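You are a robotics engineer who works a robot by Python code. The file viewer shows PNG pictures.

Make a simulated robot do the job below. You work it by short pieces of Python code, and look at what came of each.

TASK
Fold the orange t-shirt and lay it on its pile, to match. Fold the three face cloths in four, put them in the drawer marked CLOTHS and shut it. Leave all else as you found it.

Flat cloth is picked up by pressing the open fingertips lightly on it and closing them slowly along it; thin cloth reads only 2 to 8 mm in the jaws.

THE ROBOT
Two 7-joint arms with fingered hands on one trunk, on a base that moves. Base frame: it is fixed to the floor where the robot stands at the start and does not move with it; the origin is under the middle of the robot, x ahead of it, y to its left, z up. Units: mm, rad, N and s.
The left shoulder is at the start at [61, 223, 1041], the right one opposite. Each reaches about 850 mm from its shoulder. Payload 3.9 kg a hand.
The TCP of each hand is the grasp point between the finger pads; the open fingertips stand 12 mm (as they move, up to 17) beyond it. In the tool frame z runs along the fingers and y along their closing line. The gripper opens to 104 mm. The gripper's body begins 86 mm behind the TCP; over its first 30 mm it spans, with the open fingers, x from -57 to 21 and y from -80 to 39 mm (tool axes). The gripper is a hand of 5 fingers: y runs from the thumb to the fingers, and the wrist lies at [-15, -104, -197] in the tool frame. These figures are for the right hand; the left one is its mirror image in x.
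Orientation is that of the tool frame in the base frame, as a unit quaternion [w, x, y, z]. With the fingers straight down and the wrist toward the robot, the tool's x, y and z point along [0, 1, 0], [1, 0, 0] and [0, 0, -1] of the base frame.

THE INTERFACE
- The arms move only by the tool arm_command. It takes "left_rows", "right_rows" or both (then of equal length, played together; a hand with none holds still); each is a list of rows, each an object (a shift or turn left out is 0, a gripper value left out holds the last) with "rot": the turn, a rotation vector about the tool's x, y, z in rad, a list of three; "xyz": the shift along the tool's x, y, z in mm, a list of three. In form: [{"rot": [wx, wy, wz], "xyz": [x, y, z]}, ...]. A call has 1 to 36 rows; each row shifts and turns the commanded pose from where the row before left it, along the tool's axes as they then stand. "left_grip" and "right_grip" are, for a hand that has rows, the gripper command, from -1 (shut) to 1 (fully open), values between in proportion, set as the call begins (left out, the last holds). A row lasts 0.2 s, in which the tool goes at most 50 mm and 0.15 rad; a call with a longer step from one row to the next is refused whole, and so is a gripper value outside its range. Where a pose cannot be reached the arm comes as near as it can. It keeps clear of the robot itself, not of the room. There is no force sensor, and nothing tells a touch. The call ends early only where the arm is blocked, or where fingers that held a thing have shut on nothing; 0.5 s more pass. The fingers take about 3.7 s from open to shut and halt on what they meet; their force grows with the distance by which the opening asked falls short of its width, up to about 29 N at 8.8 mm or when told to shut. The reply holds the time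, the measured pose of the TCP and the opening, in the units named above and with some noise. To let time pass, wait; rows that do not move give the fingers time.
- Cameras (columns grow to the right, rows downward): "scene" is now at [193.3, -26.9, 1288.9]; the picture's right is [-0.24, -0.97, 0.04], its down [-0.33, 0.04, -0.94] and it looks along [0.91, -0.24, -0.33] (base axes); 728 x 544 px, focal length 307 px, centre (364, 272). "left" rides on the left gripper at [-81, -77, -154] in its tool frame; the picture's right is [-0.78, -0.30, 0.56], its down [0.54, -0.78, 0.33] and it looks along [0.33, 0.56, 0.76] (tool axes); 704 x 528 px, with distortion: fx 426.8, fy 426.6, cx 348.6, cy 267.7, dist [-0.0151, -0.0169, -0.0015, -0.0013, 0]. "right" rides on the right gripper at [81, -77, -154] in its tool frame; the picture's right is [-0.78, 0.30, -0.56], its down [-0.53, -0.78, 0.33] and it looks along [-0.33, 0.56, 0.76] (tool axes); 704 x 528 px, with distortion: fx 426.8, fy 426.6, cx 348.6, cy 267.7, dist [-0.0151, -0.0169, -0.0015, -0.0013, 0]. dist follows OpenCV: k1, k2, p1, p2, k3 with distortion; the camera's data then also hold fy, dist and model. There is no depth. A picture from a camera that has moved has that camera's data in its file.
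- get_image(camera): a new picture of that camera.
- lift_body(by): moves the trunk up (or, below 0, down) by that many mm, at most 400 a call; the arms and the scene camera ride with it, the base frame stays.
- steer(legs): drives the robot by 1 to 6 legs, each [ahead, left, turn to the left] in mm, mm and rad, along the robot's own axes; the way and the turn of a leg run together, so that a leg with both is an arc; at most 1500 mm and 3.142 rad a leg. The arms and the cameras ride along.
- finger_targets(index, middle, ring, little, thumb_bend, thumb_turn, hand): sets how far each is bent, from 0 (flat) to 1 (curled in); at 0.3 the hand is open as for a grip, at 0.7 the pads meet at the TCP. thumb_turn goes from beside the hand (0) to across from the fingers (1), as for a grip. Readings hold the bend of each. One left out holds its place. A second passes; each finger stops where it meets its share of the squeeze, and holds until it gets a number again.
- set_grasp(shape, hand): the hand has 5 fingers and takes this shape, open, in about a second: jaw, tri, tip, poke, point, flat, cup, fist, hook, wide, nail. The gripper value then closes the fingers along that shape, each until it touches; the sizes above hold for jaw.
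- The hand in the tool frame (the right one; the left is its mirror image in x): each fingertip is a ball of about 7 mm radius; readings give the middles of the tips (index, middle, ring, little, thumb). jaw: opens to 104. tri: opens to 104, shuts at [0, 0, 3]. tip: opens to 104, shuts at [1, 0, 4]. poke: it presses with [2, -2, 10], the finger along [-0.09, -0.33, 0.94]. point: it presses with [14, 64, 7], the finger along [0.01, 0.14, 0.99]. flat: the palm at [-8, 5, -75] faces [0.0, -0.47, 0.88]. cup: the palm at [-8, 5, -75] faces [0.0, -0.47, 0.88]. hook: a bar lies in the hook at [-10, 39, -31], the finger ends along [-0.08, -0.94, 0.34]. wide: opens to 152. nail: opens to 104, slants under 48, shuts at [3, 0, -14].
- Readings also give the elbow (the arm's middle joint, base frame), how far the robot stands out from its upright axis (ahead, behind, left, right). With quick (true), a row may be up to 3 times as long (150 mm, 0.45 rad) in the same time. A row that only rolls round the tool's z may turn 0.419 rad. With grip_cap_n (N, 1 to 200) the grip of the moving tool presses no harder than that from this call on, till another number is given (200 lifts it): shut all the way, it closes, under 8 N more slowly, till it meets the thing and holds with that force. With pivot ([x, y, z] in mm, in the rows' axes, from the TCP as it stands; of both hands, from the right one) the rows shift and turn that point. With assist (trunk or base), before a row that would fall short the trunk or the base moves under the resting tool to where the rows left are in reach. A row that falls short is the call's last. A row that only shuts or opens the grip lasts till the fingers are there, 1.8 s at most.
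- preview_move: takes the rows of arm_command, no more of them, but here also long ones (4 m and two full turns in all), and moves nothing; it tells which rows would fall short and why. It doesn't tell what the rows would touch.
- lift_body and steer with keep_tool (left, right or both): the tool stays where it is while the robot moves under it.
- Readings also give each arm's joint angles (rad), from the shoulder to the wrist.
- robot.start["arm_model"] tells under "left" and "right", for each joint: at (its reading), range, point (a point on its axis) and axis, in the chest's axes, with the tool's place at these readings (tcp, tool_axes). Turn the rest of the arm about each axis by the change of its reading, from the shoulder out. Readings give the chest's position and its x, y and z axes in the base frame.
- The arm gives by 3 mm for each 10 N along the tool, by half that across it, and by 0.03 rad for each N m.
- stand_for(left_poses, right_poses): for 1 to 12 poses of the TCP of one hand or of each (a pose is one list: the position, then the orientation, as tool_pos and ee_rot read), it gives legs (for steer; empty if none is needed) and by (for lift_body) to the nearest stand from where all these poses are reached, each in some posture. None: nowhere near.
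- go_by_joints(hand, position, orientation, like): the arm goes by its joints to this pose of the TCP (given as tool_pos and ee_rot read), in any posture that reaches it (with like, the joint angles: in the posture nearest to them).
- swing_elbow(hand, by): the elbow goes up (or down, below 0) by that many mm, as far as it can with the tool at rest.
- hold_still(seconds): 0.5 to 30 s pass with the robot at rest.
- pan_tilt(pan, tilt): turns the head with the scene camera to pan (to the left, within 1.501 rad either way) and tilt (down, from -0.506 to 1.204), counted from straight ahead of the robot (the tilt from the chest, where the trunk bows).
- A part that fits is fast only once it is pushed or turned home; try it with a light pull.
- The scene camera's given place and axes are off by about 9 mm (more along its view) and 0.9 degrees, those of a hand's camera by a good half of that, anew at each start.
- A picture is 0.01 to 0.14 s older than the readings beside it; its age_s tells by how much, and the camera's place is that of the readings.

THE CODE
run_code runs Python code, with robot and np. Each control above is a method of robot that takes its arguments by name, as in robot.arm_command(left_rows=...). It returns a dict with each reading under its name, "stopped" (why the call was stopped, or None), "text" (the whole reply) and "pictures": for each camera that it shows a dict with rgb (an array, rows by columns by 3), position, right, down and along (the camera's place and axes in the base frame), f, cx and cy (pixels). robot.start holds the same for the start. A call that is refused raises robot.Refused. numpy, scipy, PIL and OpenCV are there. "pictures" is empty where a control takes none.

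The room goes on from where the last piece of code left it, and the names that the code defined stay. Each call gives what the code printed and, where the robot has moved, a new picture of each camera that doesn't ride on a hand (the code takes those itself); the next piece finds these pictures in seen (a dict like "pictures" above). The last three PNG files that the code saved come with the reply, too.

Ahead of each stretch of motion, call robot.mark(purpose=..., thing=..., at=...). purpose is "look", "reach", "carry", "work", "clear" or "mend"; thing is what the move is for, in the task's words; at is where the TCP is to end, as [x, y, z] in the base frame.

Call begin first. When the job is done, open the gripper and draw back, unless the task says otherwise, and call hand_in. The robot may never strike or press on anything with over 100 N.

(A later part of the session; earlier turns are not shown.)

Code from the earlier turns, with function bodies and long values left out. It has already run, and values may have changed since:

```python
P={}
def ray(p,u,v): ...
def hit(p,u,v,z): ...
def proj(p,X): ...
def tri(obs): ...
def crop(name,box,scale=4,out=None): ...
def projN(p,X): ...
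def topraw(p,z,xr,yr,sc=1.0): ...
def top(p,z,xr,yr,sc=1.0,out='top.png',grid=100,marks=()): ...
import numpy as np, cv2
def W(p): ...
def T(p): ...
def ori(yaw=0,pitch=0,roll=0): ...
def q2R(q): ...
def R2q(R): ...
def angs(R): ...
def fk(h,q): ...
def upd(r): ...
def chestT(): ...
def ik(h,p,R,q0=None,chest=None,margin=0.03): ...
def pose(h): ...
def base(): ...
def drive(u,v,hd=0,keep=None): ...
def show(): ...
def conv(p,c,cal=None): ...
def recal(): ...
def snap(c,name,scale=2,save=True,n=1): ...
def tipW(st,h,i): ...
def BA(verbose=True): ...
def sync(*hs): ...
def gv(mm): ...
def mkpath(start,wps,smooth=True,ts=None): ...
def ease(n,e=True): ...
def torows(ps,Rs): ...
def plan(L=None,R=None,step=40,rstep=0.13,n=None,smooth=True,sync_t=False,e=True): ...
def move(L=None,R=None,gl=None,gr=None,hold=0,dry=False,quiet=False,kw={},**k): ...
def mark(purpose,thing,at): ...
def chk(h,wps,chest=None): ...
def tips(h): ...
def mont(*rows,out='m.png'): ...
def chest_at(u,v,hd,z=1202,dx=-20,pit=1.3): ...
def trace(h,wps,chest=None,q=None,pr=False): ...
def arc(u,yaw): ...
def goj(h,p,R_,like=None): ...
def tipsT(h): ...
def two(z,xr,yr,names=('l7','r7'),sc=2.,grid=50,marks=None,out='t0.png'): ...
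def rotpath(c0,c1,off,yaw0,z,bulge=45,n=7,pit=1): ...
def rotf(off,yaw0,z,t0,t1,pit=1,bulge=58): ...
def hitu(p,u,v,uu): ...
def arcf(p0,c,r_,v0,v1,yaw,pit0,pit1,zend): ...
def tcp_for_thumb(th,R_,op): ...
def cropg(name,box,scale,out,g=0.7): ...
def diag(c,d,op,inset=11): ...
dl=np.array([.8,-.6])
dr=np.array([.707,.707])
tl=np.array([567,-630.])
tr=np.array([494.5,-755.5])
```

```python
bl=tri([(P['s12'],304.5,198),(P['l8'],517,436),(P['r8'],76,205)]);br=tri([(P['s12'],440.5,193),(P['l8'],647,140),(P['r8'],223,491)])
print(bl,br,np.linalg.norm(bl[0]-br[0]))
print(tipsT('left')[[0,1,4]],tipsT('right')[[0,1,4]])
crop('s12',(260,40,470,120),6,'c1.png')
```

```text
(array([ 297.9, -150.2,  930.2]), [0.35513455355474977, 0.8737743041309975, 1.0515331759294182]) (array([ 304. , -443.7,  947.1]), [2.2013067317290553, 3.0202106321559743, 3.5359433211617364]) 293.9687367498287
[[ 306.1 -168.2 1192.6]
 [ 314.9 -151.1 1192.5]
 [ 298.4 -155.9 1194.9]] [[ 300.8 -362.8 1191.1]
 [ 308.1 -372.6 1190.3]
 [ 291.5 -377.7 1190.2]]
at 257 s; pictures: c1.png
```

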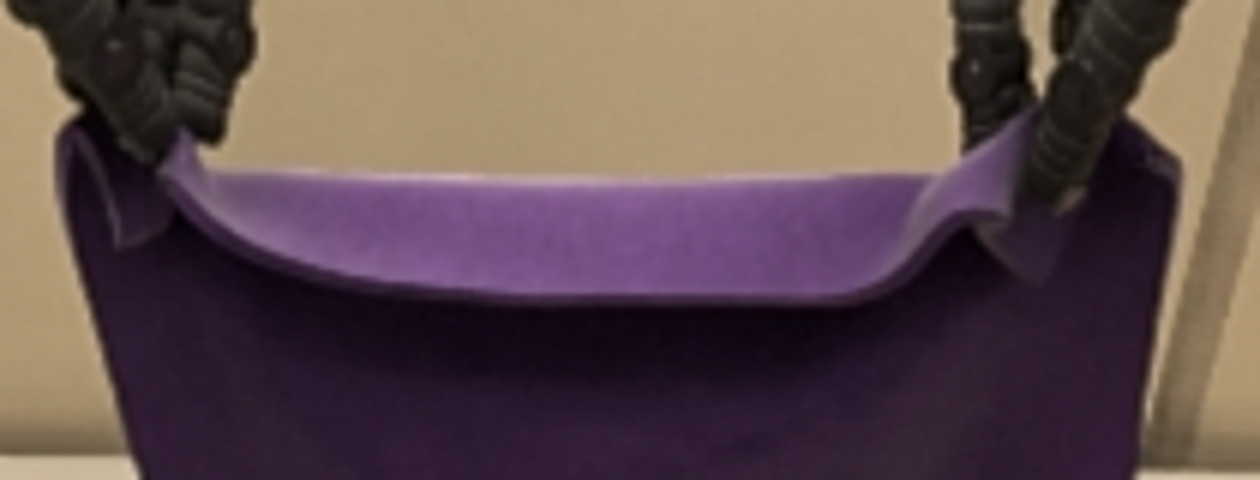

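```python
def cmask(p,col):
    a=p['rgb'].astype(float); r_,g_,b_=a[...,0],a[...,1],a[...,2]
    if col=='purple': return (b_>g_*1.25+3)&(r_>g_*1.1)
    if col=='teal': return (g_>r_*1.3+3)&(b_>r_*1.15)
def lowcorners(p,col):
    m=cmask(p,col).astype('u1'); m=cv2.morphologyEx(m,cv2.MORPH_OPEN,np.ones((2,2),'u1')); n,l,st,_=cv2.connectedComponentsWithStats(m); k=1+np.argmax(st[1:,4]); ys,xs=np.nonzero(l==k)
    i=np.argmax(ys-xs*.8); j=np.argmax(ys+xs*.8); return (xs[i],ys[i]+.5),(xs[j]+.5,ys[j]+.5)
for i in range(5):
    p=snap('scene','s12',save=False); a,b=lowcorners(p,'purple'); print(hitu(p,*a,300),hitu(p,*b,300))
```

```text
[ 300.  -155.8  933. ] [ 300.  -438.8  954.5]
[ 300.  -154.   935.8] [ 300.  -438.8  954.5]
[ 300.  -154.   935.8] [ 300.  -438.8  954.5]
[ 300.  -155.8  933. ] [ 300.  -438.8  954.5]
[ 300.  -154.   935.8] [ 300.  -438.8  954.5]
at 258 s; pictures: none, as the robot has not moved
```

```python
mark('work','purple face cloth: fold in half',[90,-178,868])
def LR(u,z,du=0,dz=0,vl=-178,vr=-396,pit=5,yl=-36,yr=38): return ([u+du,vl,z+dz],ori(yl,pit)),([u,vr,z],ori(yr,pit))
def mv2(pts,**k):
    return move(L=[p[0] for p in pts],R=[p[1] for p in pts],**k)
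mv2([LR(150,1150,0,17),LR(62,1115,0,17),LR(58,1098,0,17),LR(85,1075,0,17),LR(150,1015,0,17),LR(212,955,0,17)],step=22,sync_t=[.3,.48,.55,.63,.82,1])
snap('scene','s12',n=2,save=False);crop('s12',(235,115,495,365),4,'c2.png')
snap('left','l8',save=False);snap('right','r8',save=False);mont(('l8','r8'))
two(845,(0,300),(-500,-100),('s12','l8','r8'),1.3)
```

```text
left 32 rows [ 211.9 -179.3  971.6] [-36.    4.7   0.2] err [-0.1 -1.3 -0.4] open 5.7
right 32 rows [ 211.8 -396.8  954.8] [38.  5.  0.] err [-0.2 -0.8 -0.2] open 0.0
at 265 s; pictures: scene, c2.png, m.png, t0.png
```

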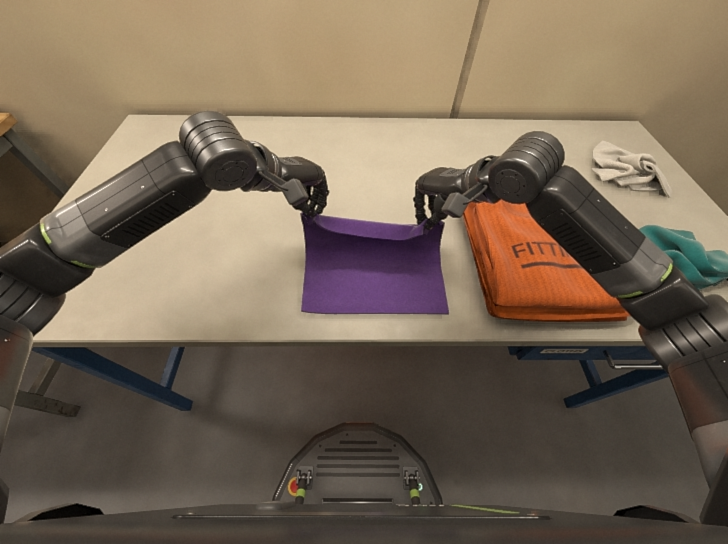

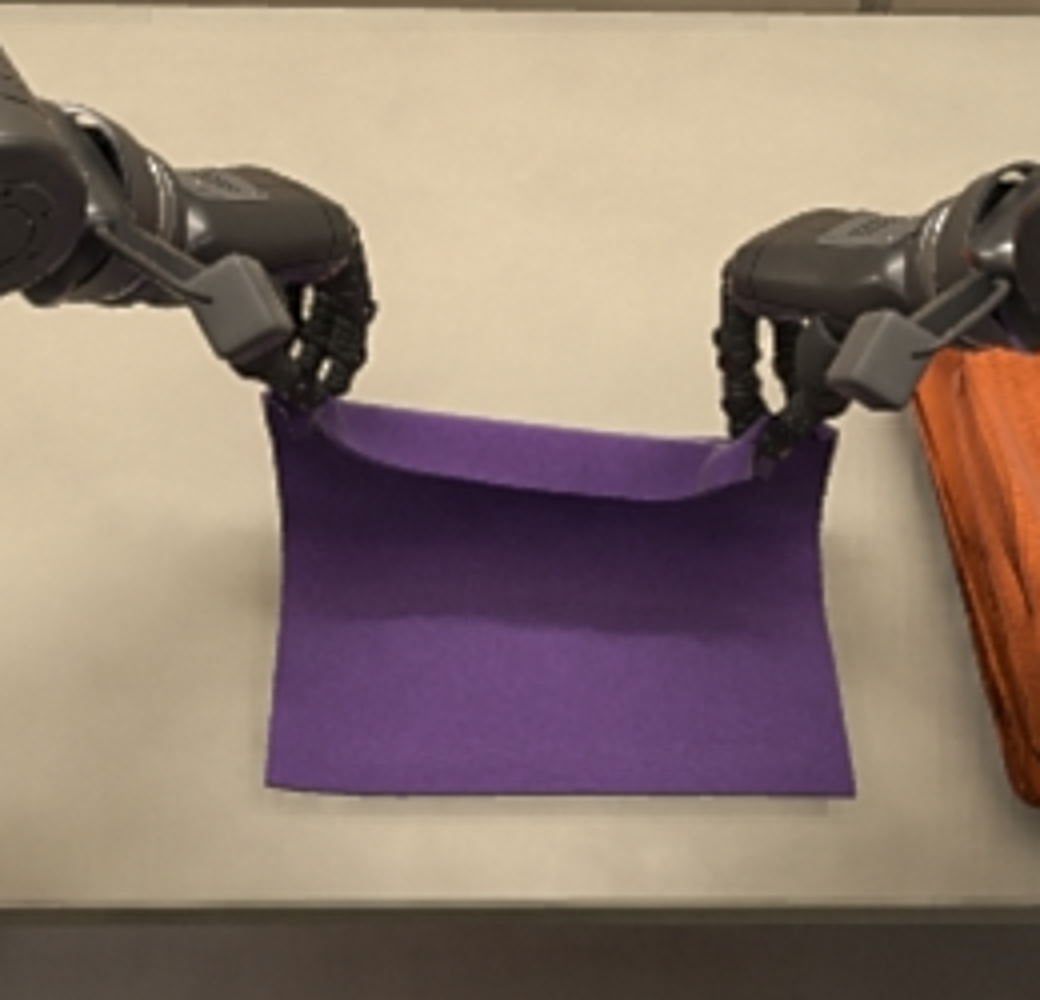

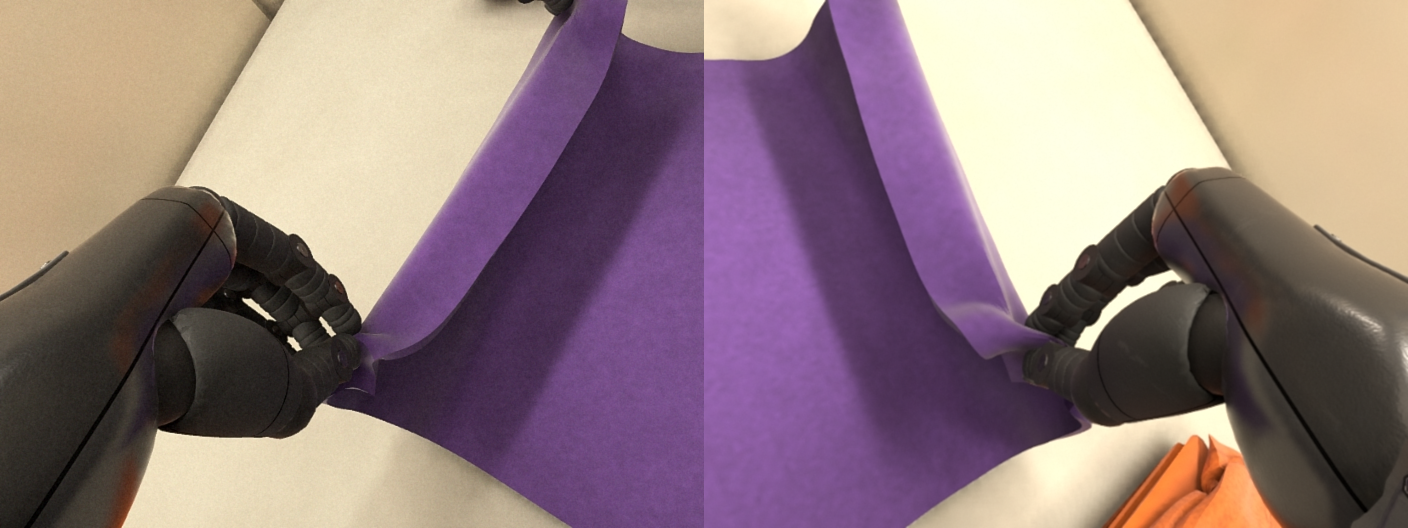

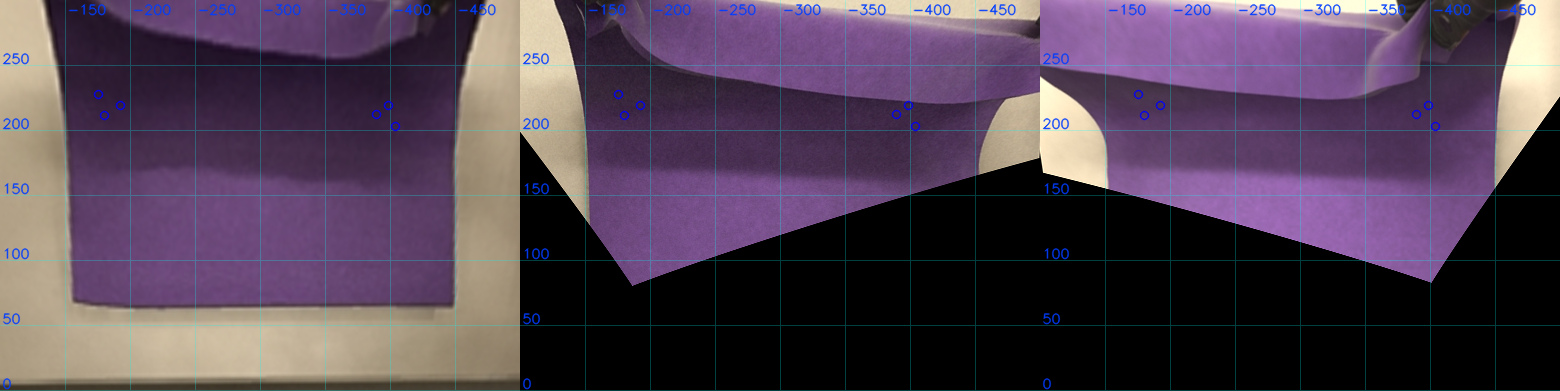

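```python
k=dict(vl=-186,vr=-406)
mv2([LR(175,948,-5,13,vl=-182,vr=-400),LR(130,912,-12,6,**k),LR(106,873,-16,1,**k)],step=18)
snap('scene','s12',n=2,save=False);crop('s12',(255,165,495,365),4.5,'c2.png')
snap('left','l8',save=False);snap('right','r8',save=False);mont(('l8','r8'))
two(850,(0,300),(-500,-100),('s12','l8','r8'),1.3)
```

```text
left 12 rows [  89.7 -186.3  874. ] [-36.1   4.8   0.2] err [-0.3 -0.3  0. ] open 5.7
right 12 rows [ 106.6 -406.   872.8] [38.  5.  0.] err [ 0.6  0.  -0.2] open 0.0
at 268 s; pictures: scene, c2.png, m.png, t0.png
```

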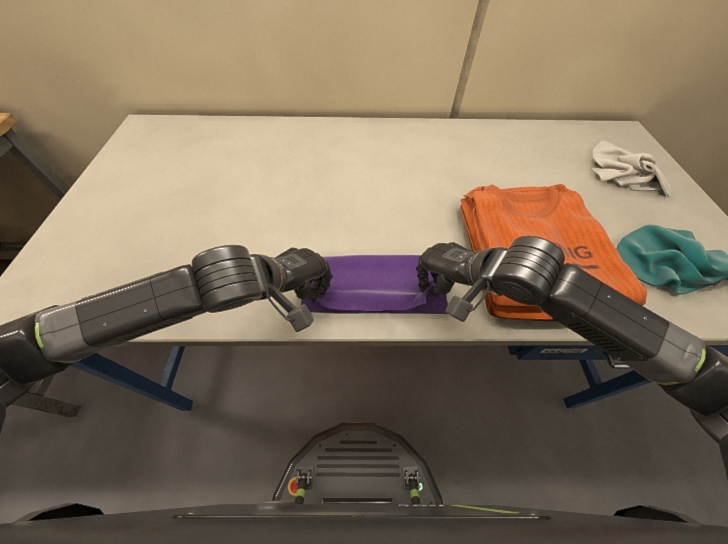

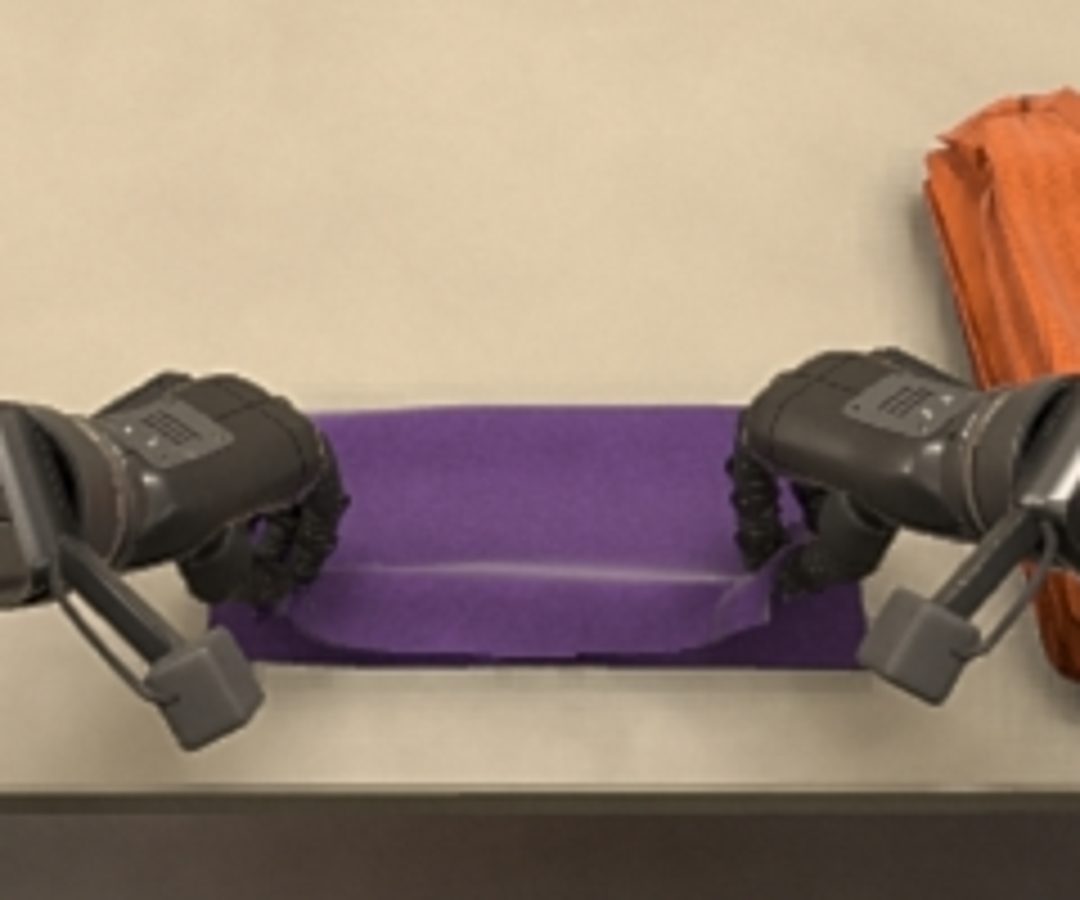

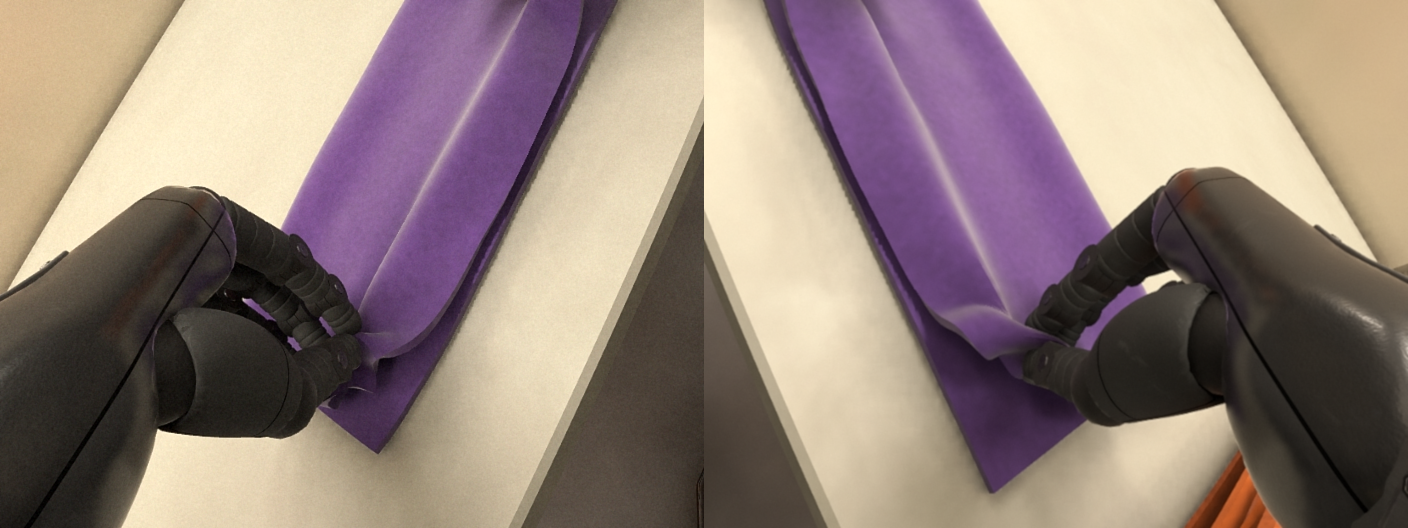

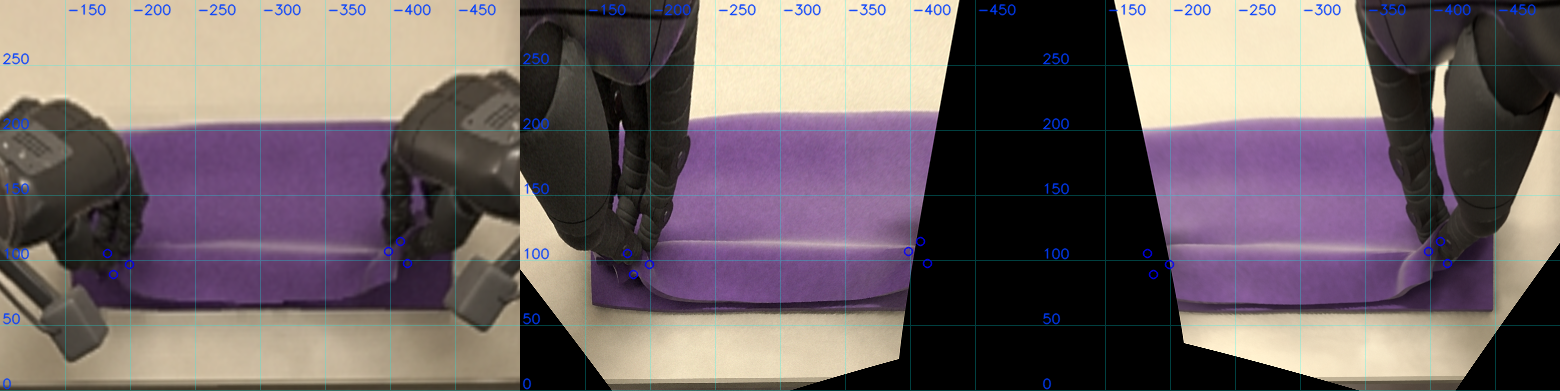

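```python
mark('clear','purple face cloth',[130,-440,930])
mv2([LR(107,876,-15,1,**k)],gl=34,gr=34,n=6)
mark('reach','purple face cloth, left end',[133,-195,860])
move(L=[([92,-184,905],),([120,-170,925],ori(-75,2))],R=[([107,-408,905],),([125,-470,950],ori(25,5))],gl=46,gr=46,step=22)
snap('scene','s12',n=2,save=False);crop('s12',(255,165,495,365),4.5,'c2.png')
snap('left','l8',save=False);snap('right','r8',save=False);mont(('l8','r8'))
two(850,(0,300),(-500,-100),('s12','l8','r8'),1.3)
```

```text
left 6 rows [  91.9 -186.9  877.4] [-36.    4.7   0.2] err [-0.1 -0.9  0.4] open 35.2
right 6 rows [ 107.9 -406.7  875.4] [38.  5.  0.] err [ 0.9 -0.7 -0.6] open 34.6
left 8 rows [ 120.  -170.8  925.8] [-74.9   2.1  -0.1] err [ 0.  -0.8  0.8] open 46.0
right 8 rows [ 125.7 -471.   950.2] [25.1  5.2  0.2] err [ 0.7 -1.   0.2] open 45.1
at 273 s; pictures: scene, c2.png, m.png, t0.png
```

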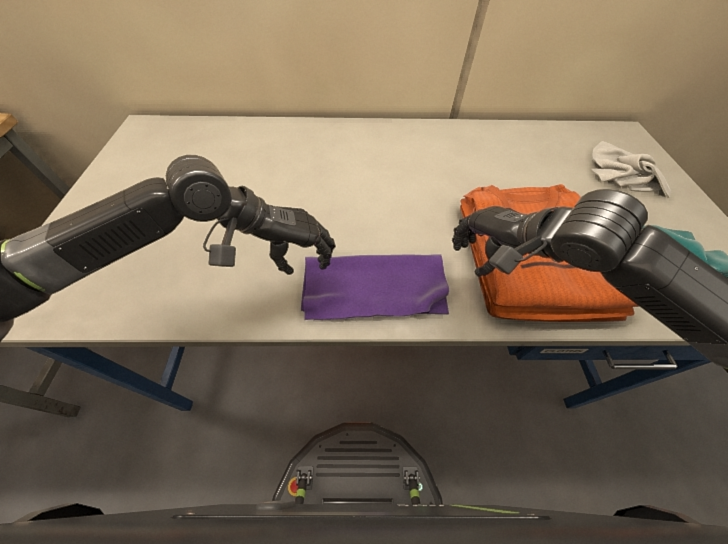

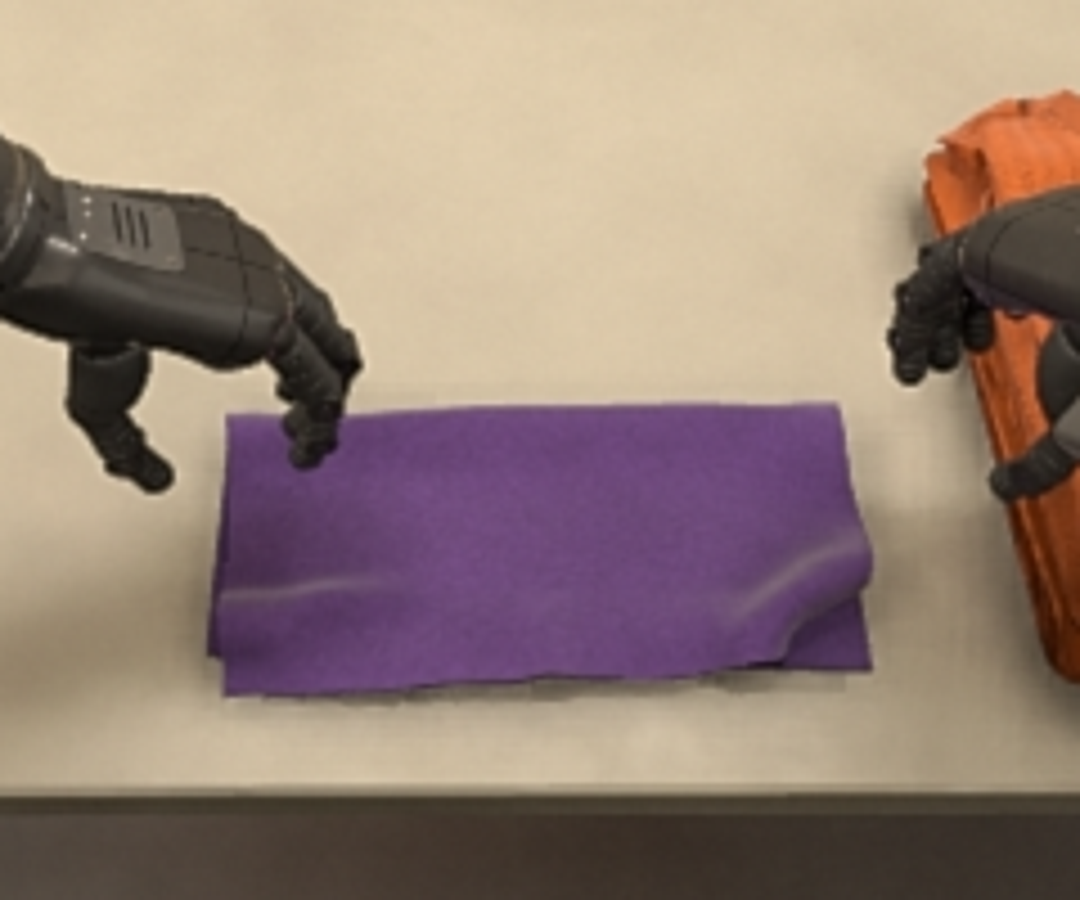

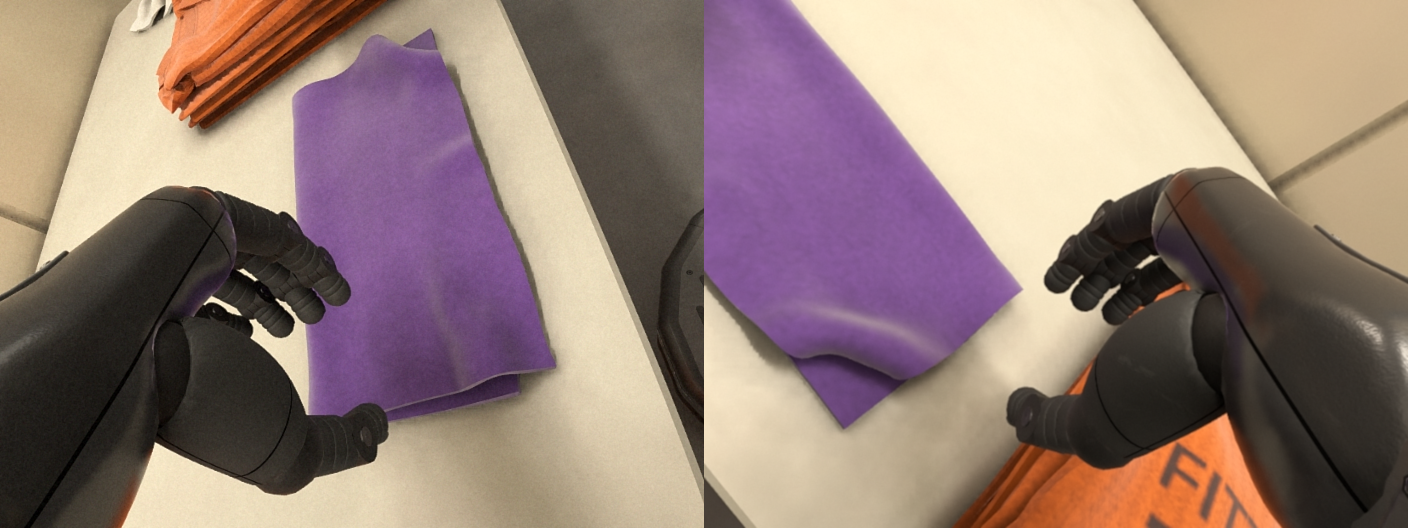

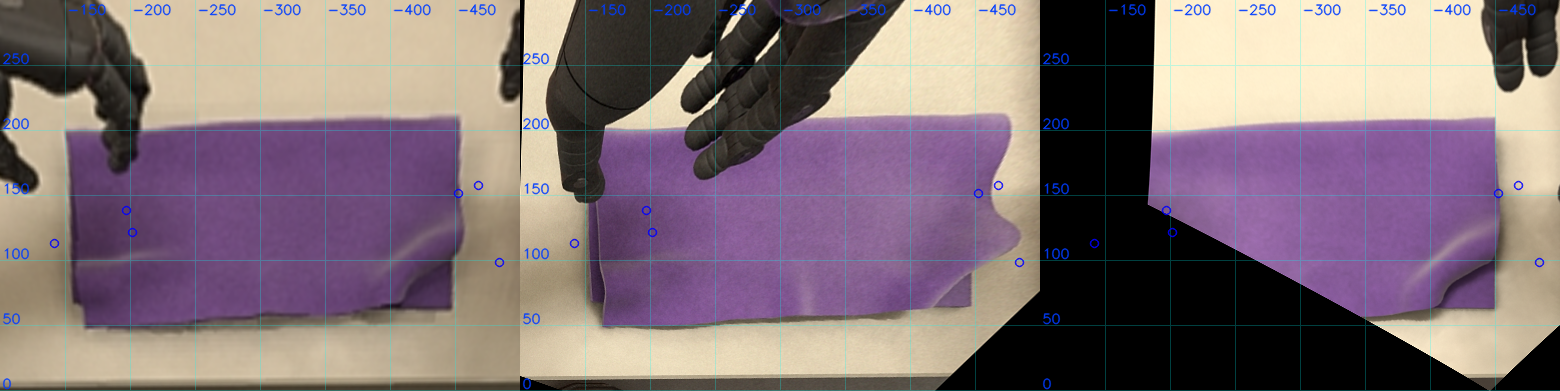

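```python
mark('reach','purple face cloth, right end',[154,-415,858])
move(L=[([130,-90,945],ori(-55,4)),([150,-20,960],ori(-35,5))],R=[([150,-425,925],ori(78,2)),([154,-415,890],ori(88,1))],step=30)
move(R=[([154,-415,854.5],)],step=14)
mark('work','purple face cloth: fold in four',[150,-210,880])
move(R=[([154,-396,854.5],)],gr=0,n=7,e=False,hold=3)
snap('right','r7',save=False)
move(R=[([154,-388,895],),([153,-350,935],),([152,-298,950],ori(88,-5))],step=18)
snap('scene','s12',n=2,save=False);crop('s12',(255,145,495,365),4.5,'c2.png')
snap('left','l8',save=False);snap('right','r8',save=False);mont(('l8','r8'))
```

```text
left 11 rows [149.6 -20.9 960.4] [-35.1   4.8  -0.1] err [-0.4 -0.9  0.4] open 46.0
right 11 rows [ 154.5 -414.9  889.8] [87.9  1.   0.2] err [ 0.5  0.1 -0.2] open 45.1
right 3 rows [ 155.2 -414.4  857.2] [87.9  1.2 -0. ] err [1.2 0.6 2.7] open 45.4
right 10 rows [ 155.3 -395.   857.5] [88.   1.2 -0. ] err [1.3 1.  3. ] open 0.8
right 11 rows [ 152.4 -297.9  949.9] [88.  -5.1 -0.1] err [ 0.4  0.1 -0.1] open 0.0
at 283 s; pictures: scene, c2.png, m.png
```

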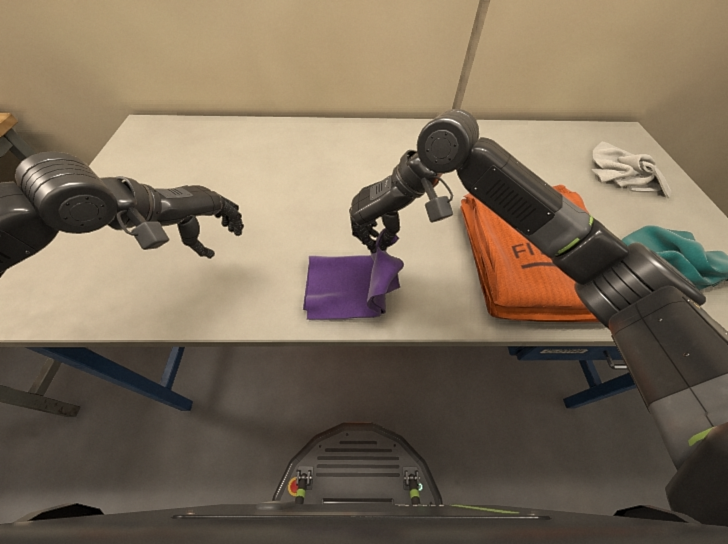

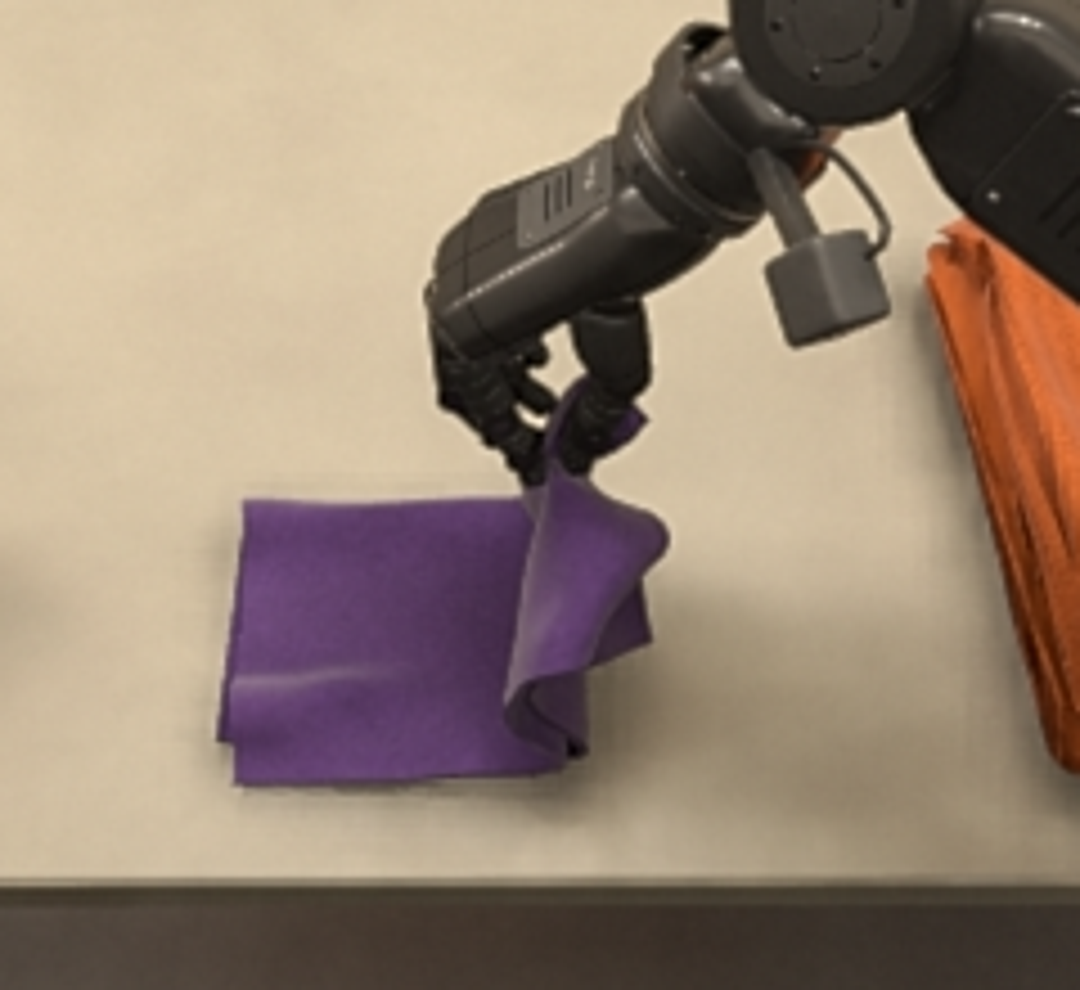

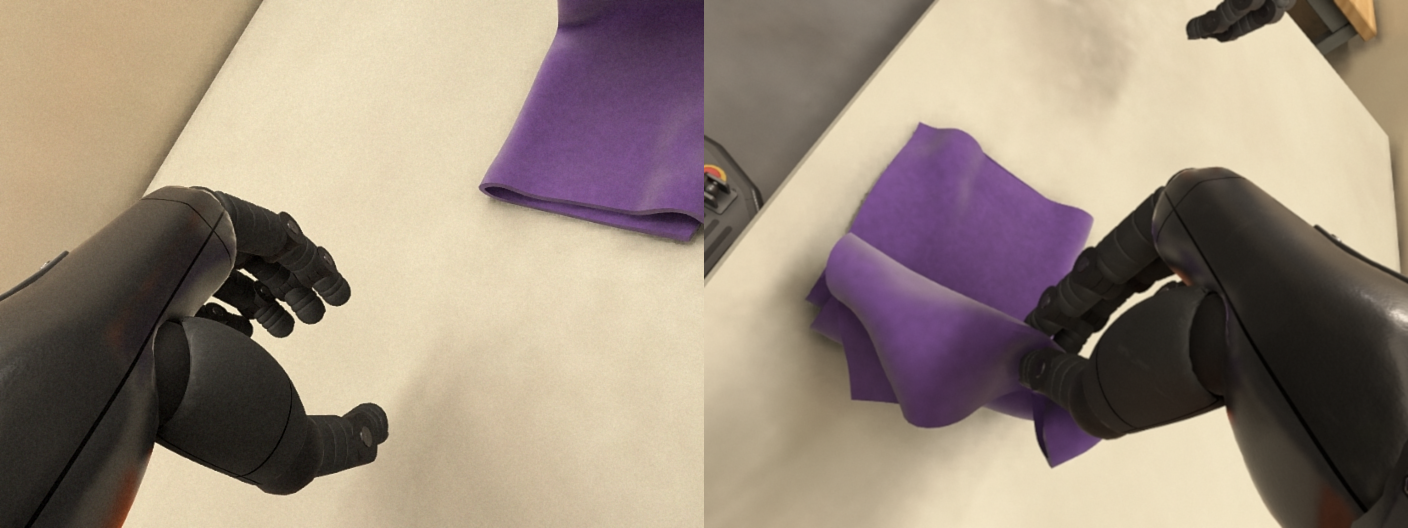

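```python
mark('mend','purple face cloth: turn the strip, end to the table edge',[0,-300,868])
move(R=[([165,-250,1020],ori(75,-5)),([205,-255,1085],ori(35,-5)),([240,-290,1092],ori(0,-5))],step=24,rstep=0.11)
snap('scene','s12',n=2,save=False);crop('s12',(255,65,495,365),3.5,'c2.png')
snap('left','l8',save=False);snap('right','r8',save=False);mont(('l8','r8'))
```

```text
right 28 rows [ 240.5 -290.7 1092.2] [-0.4 -5.2  0.2] err [ 0.5 -0.7  0.2] open 0.0
at 290 s; pictures: scene, c2.png, m.png
```

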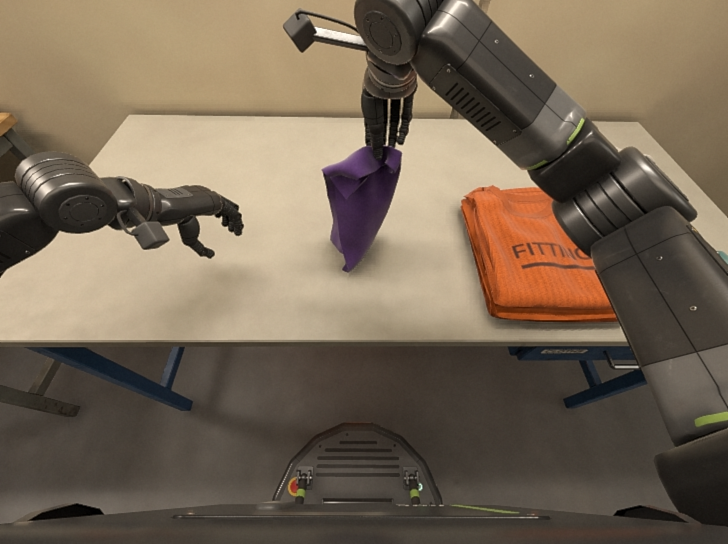

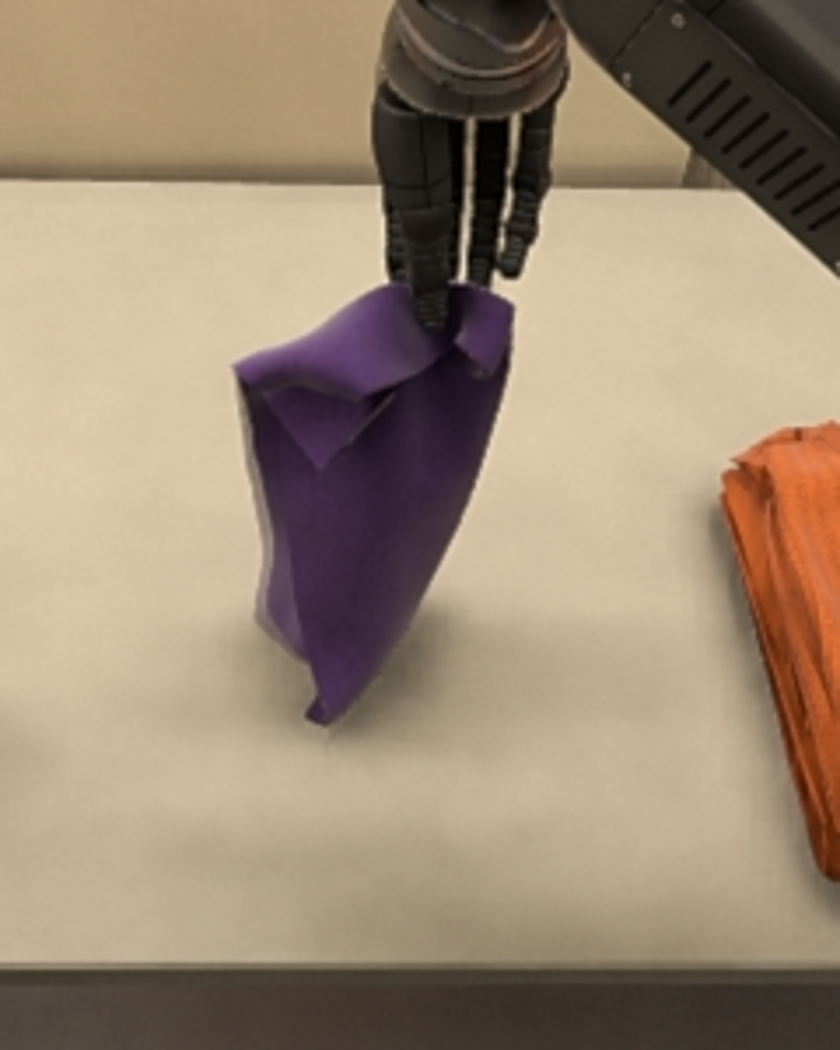

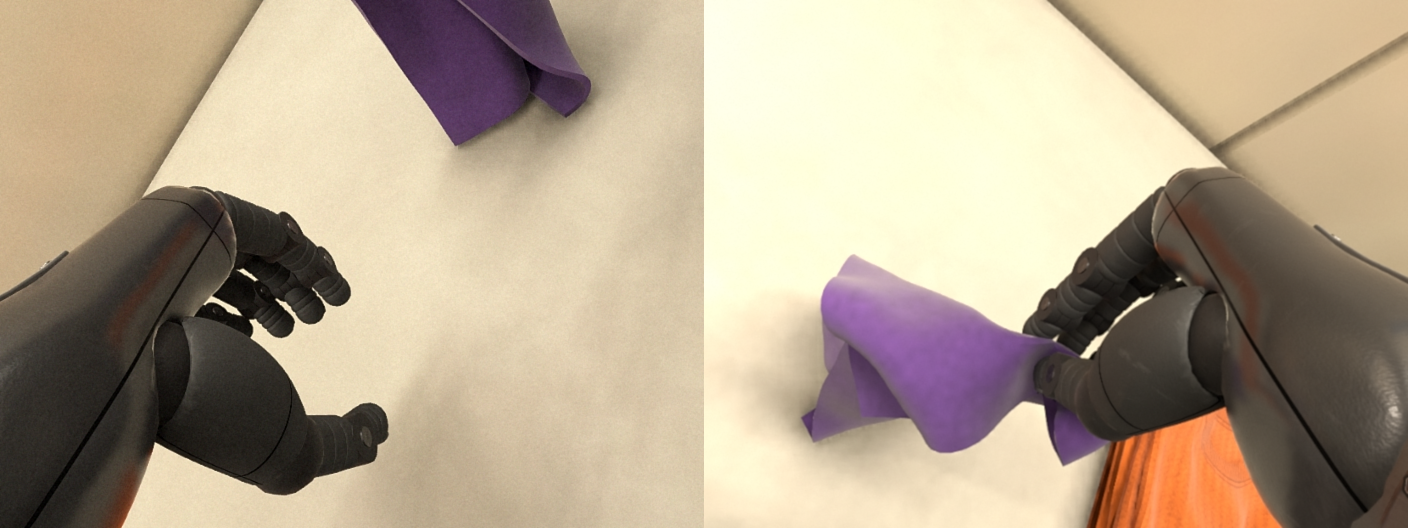

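```python
move(R=[([250,-290,1135],ori(0,-5))],step=15,hold=3)
snap('scene','s12',n=2,save=False);crop('s12',(255,65,495,365),3.5,'c2.png')
snap('left','l8',save=False);snap('right','r8',save=False);mont(('l8','r8'))
```

```text
right 6 rows [ 250.9 -290.5 1135.2] [-0.  -5.2  0.2] err [ 0.9 -0.5  0.2] open 0.0
at 292 s; pictures: scene, c2.png, m.png
```

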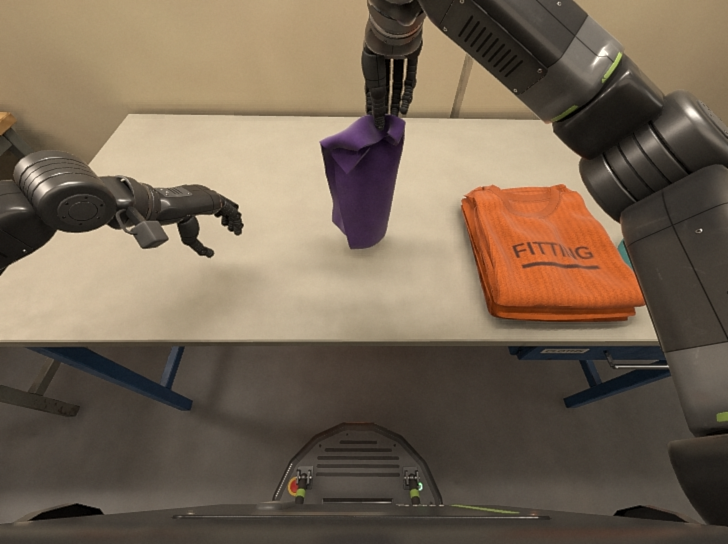

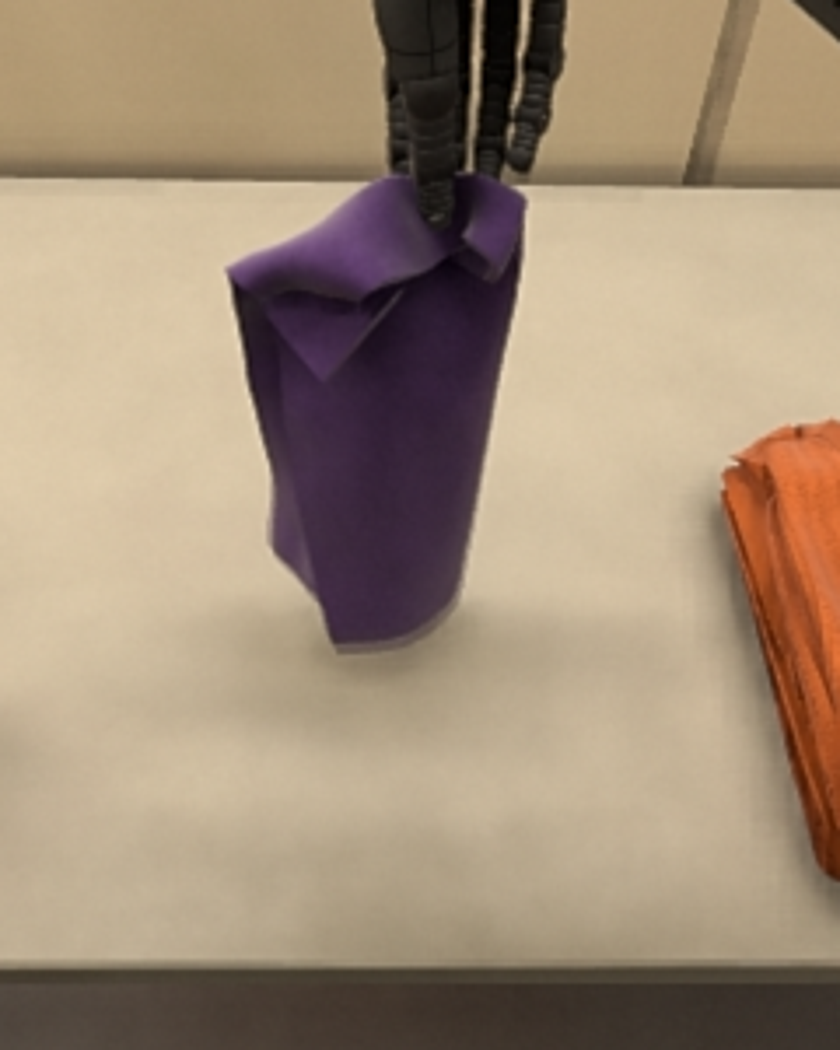

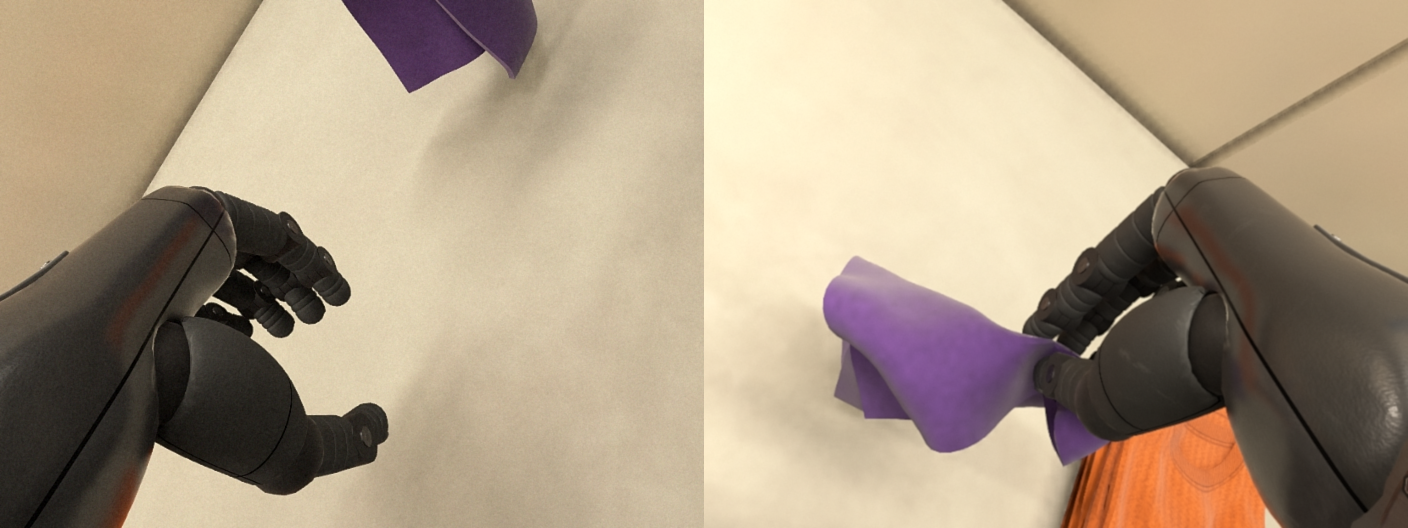

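```python
move(R=[([325,-295,1115],ori(0,-5)),([290,-298,1075],ori(0,-8)),([180,-300,990],ori(0,-12)),([70,-302,905],ori(0,-15)),([5,-302,872],ori(0,-15))],step=26)
snap('scene','s12',n=2,save=False);crop('s12',(255,165,495,405),4,'c2.png')
snap('left','l8',save=False);snap('right','r8',save=False);mont(('l8','r8'))
```

```text
right 24 rows [   5.5 -302.3  872.1] [ -0.  -15.2  -0. ] err [ 0.5 -0.3  0.1] open 0.0
at 300 s; pictures: scene, c2.png, m.png
```

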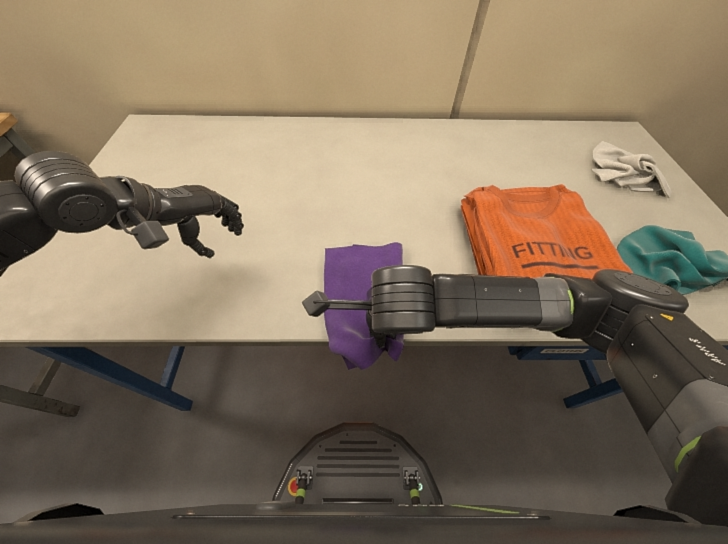

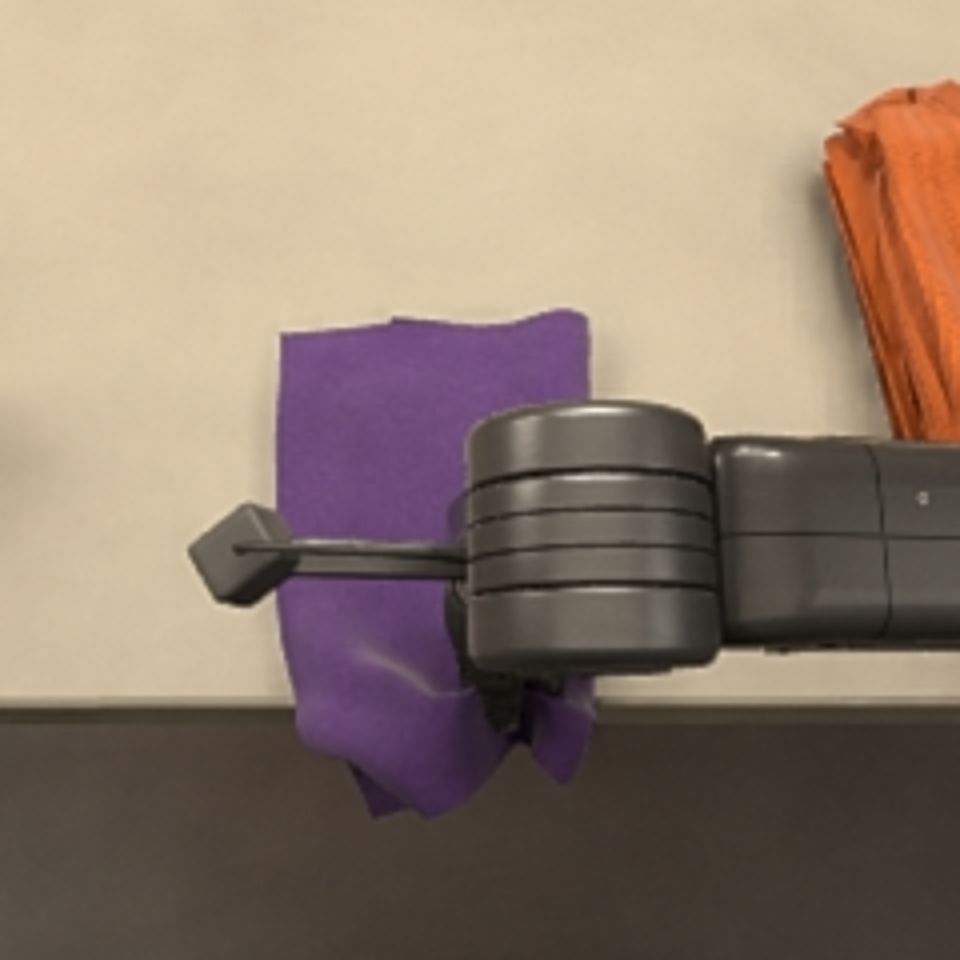

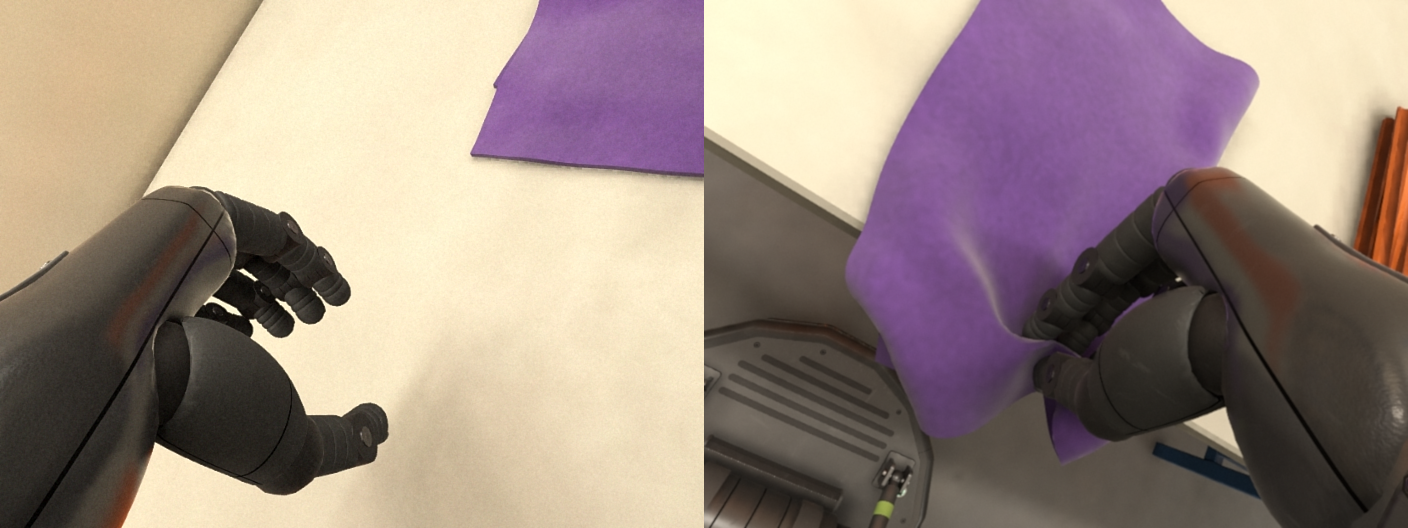

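```python
print('top corner',hit(P['l8'],473,154,846),'bottom corner',hit(P['l8'],496,86,845))
top('s12',847,(-100,300),(-450,-100),2.5,'t0.png',50);show()
```

```text
top corner [ 224.2 -191.1  846. ] bottom corner [ 237.3 -256.3  845. ]
left [149.2 -20.4 960.3] [-35.1   4.8  -0.1] open 46.0 q [1.0, 1.24, -1.05, 2.04, 1.26, -0.89, 0.19] elb [-174.3  253.4 1141. ]
right [   5.5 -302.3  872.1] [ -0.  -15.2  -0. ] open 0.0 q [1.0, 0.44, -1.42, 2.21, 0.68, -1.81, 1.59] elb [ -29.3 -616.4 1036. ]
base [-299.8 -269.9    0. ] chest [-323.5 -270.8 1202.5] pitch 1.3 trunk [-317.0, 75.0] t 299.5 None
at 300 s; pictures: t0.png
```

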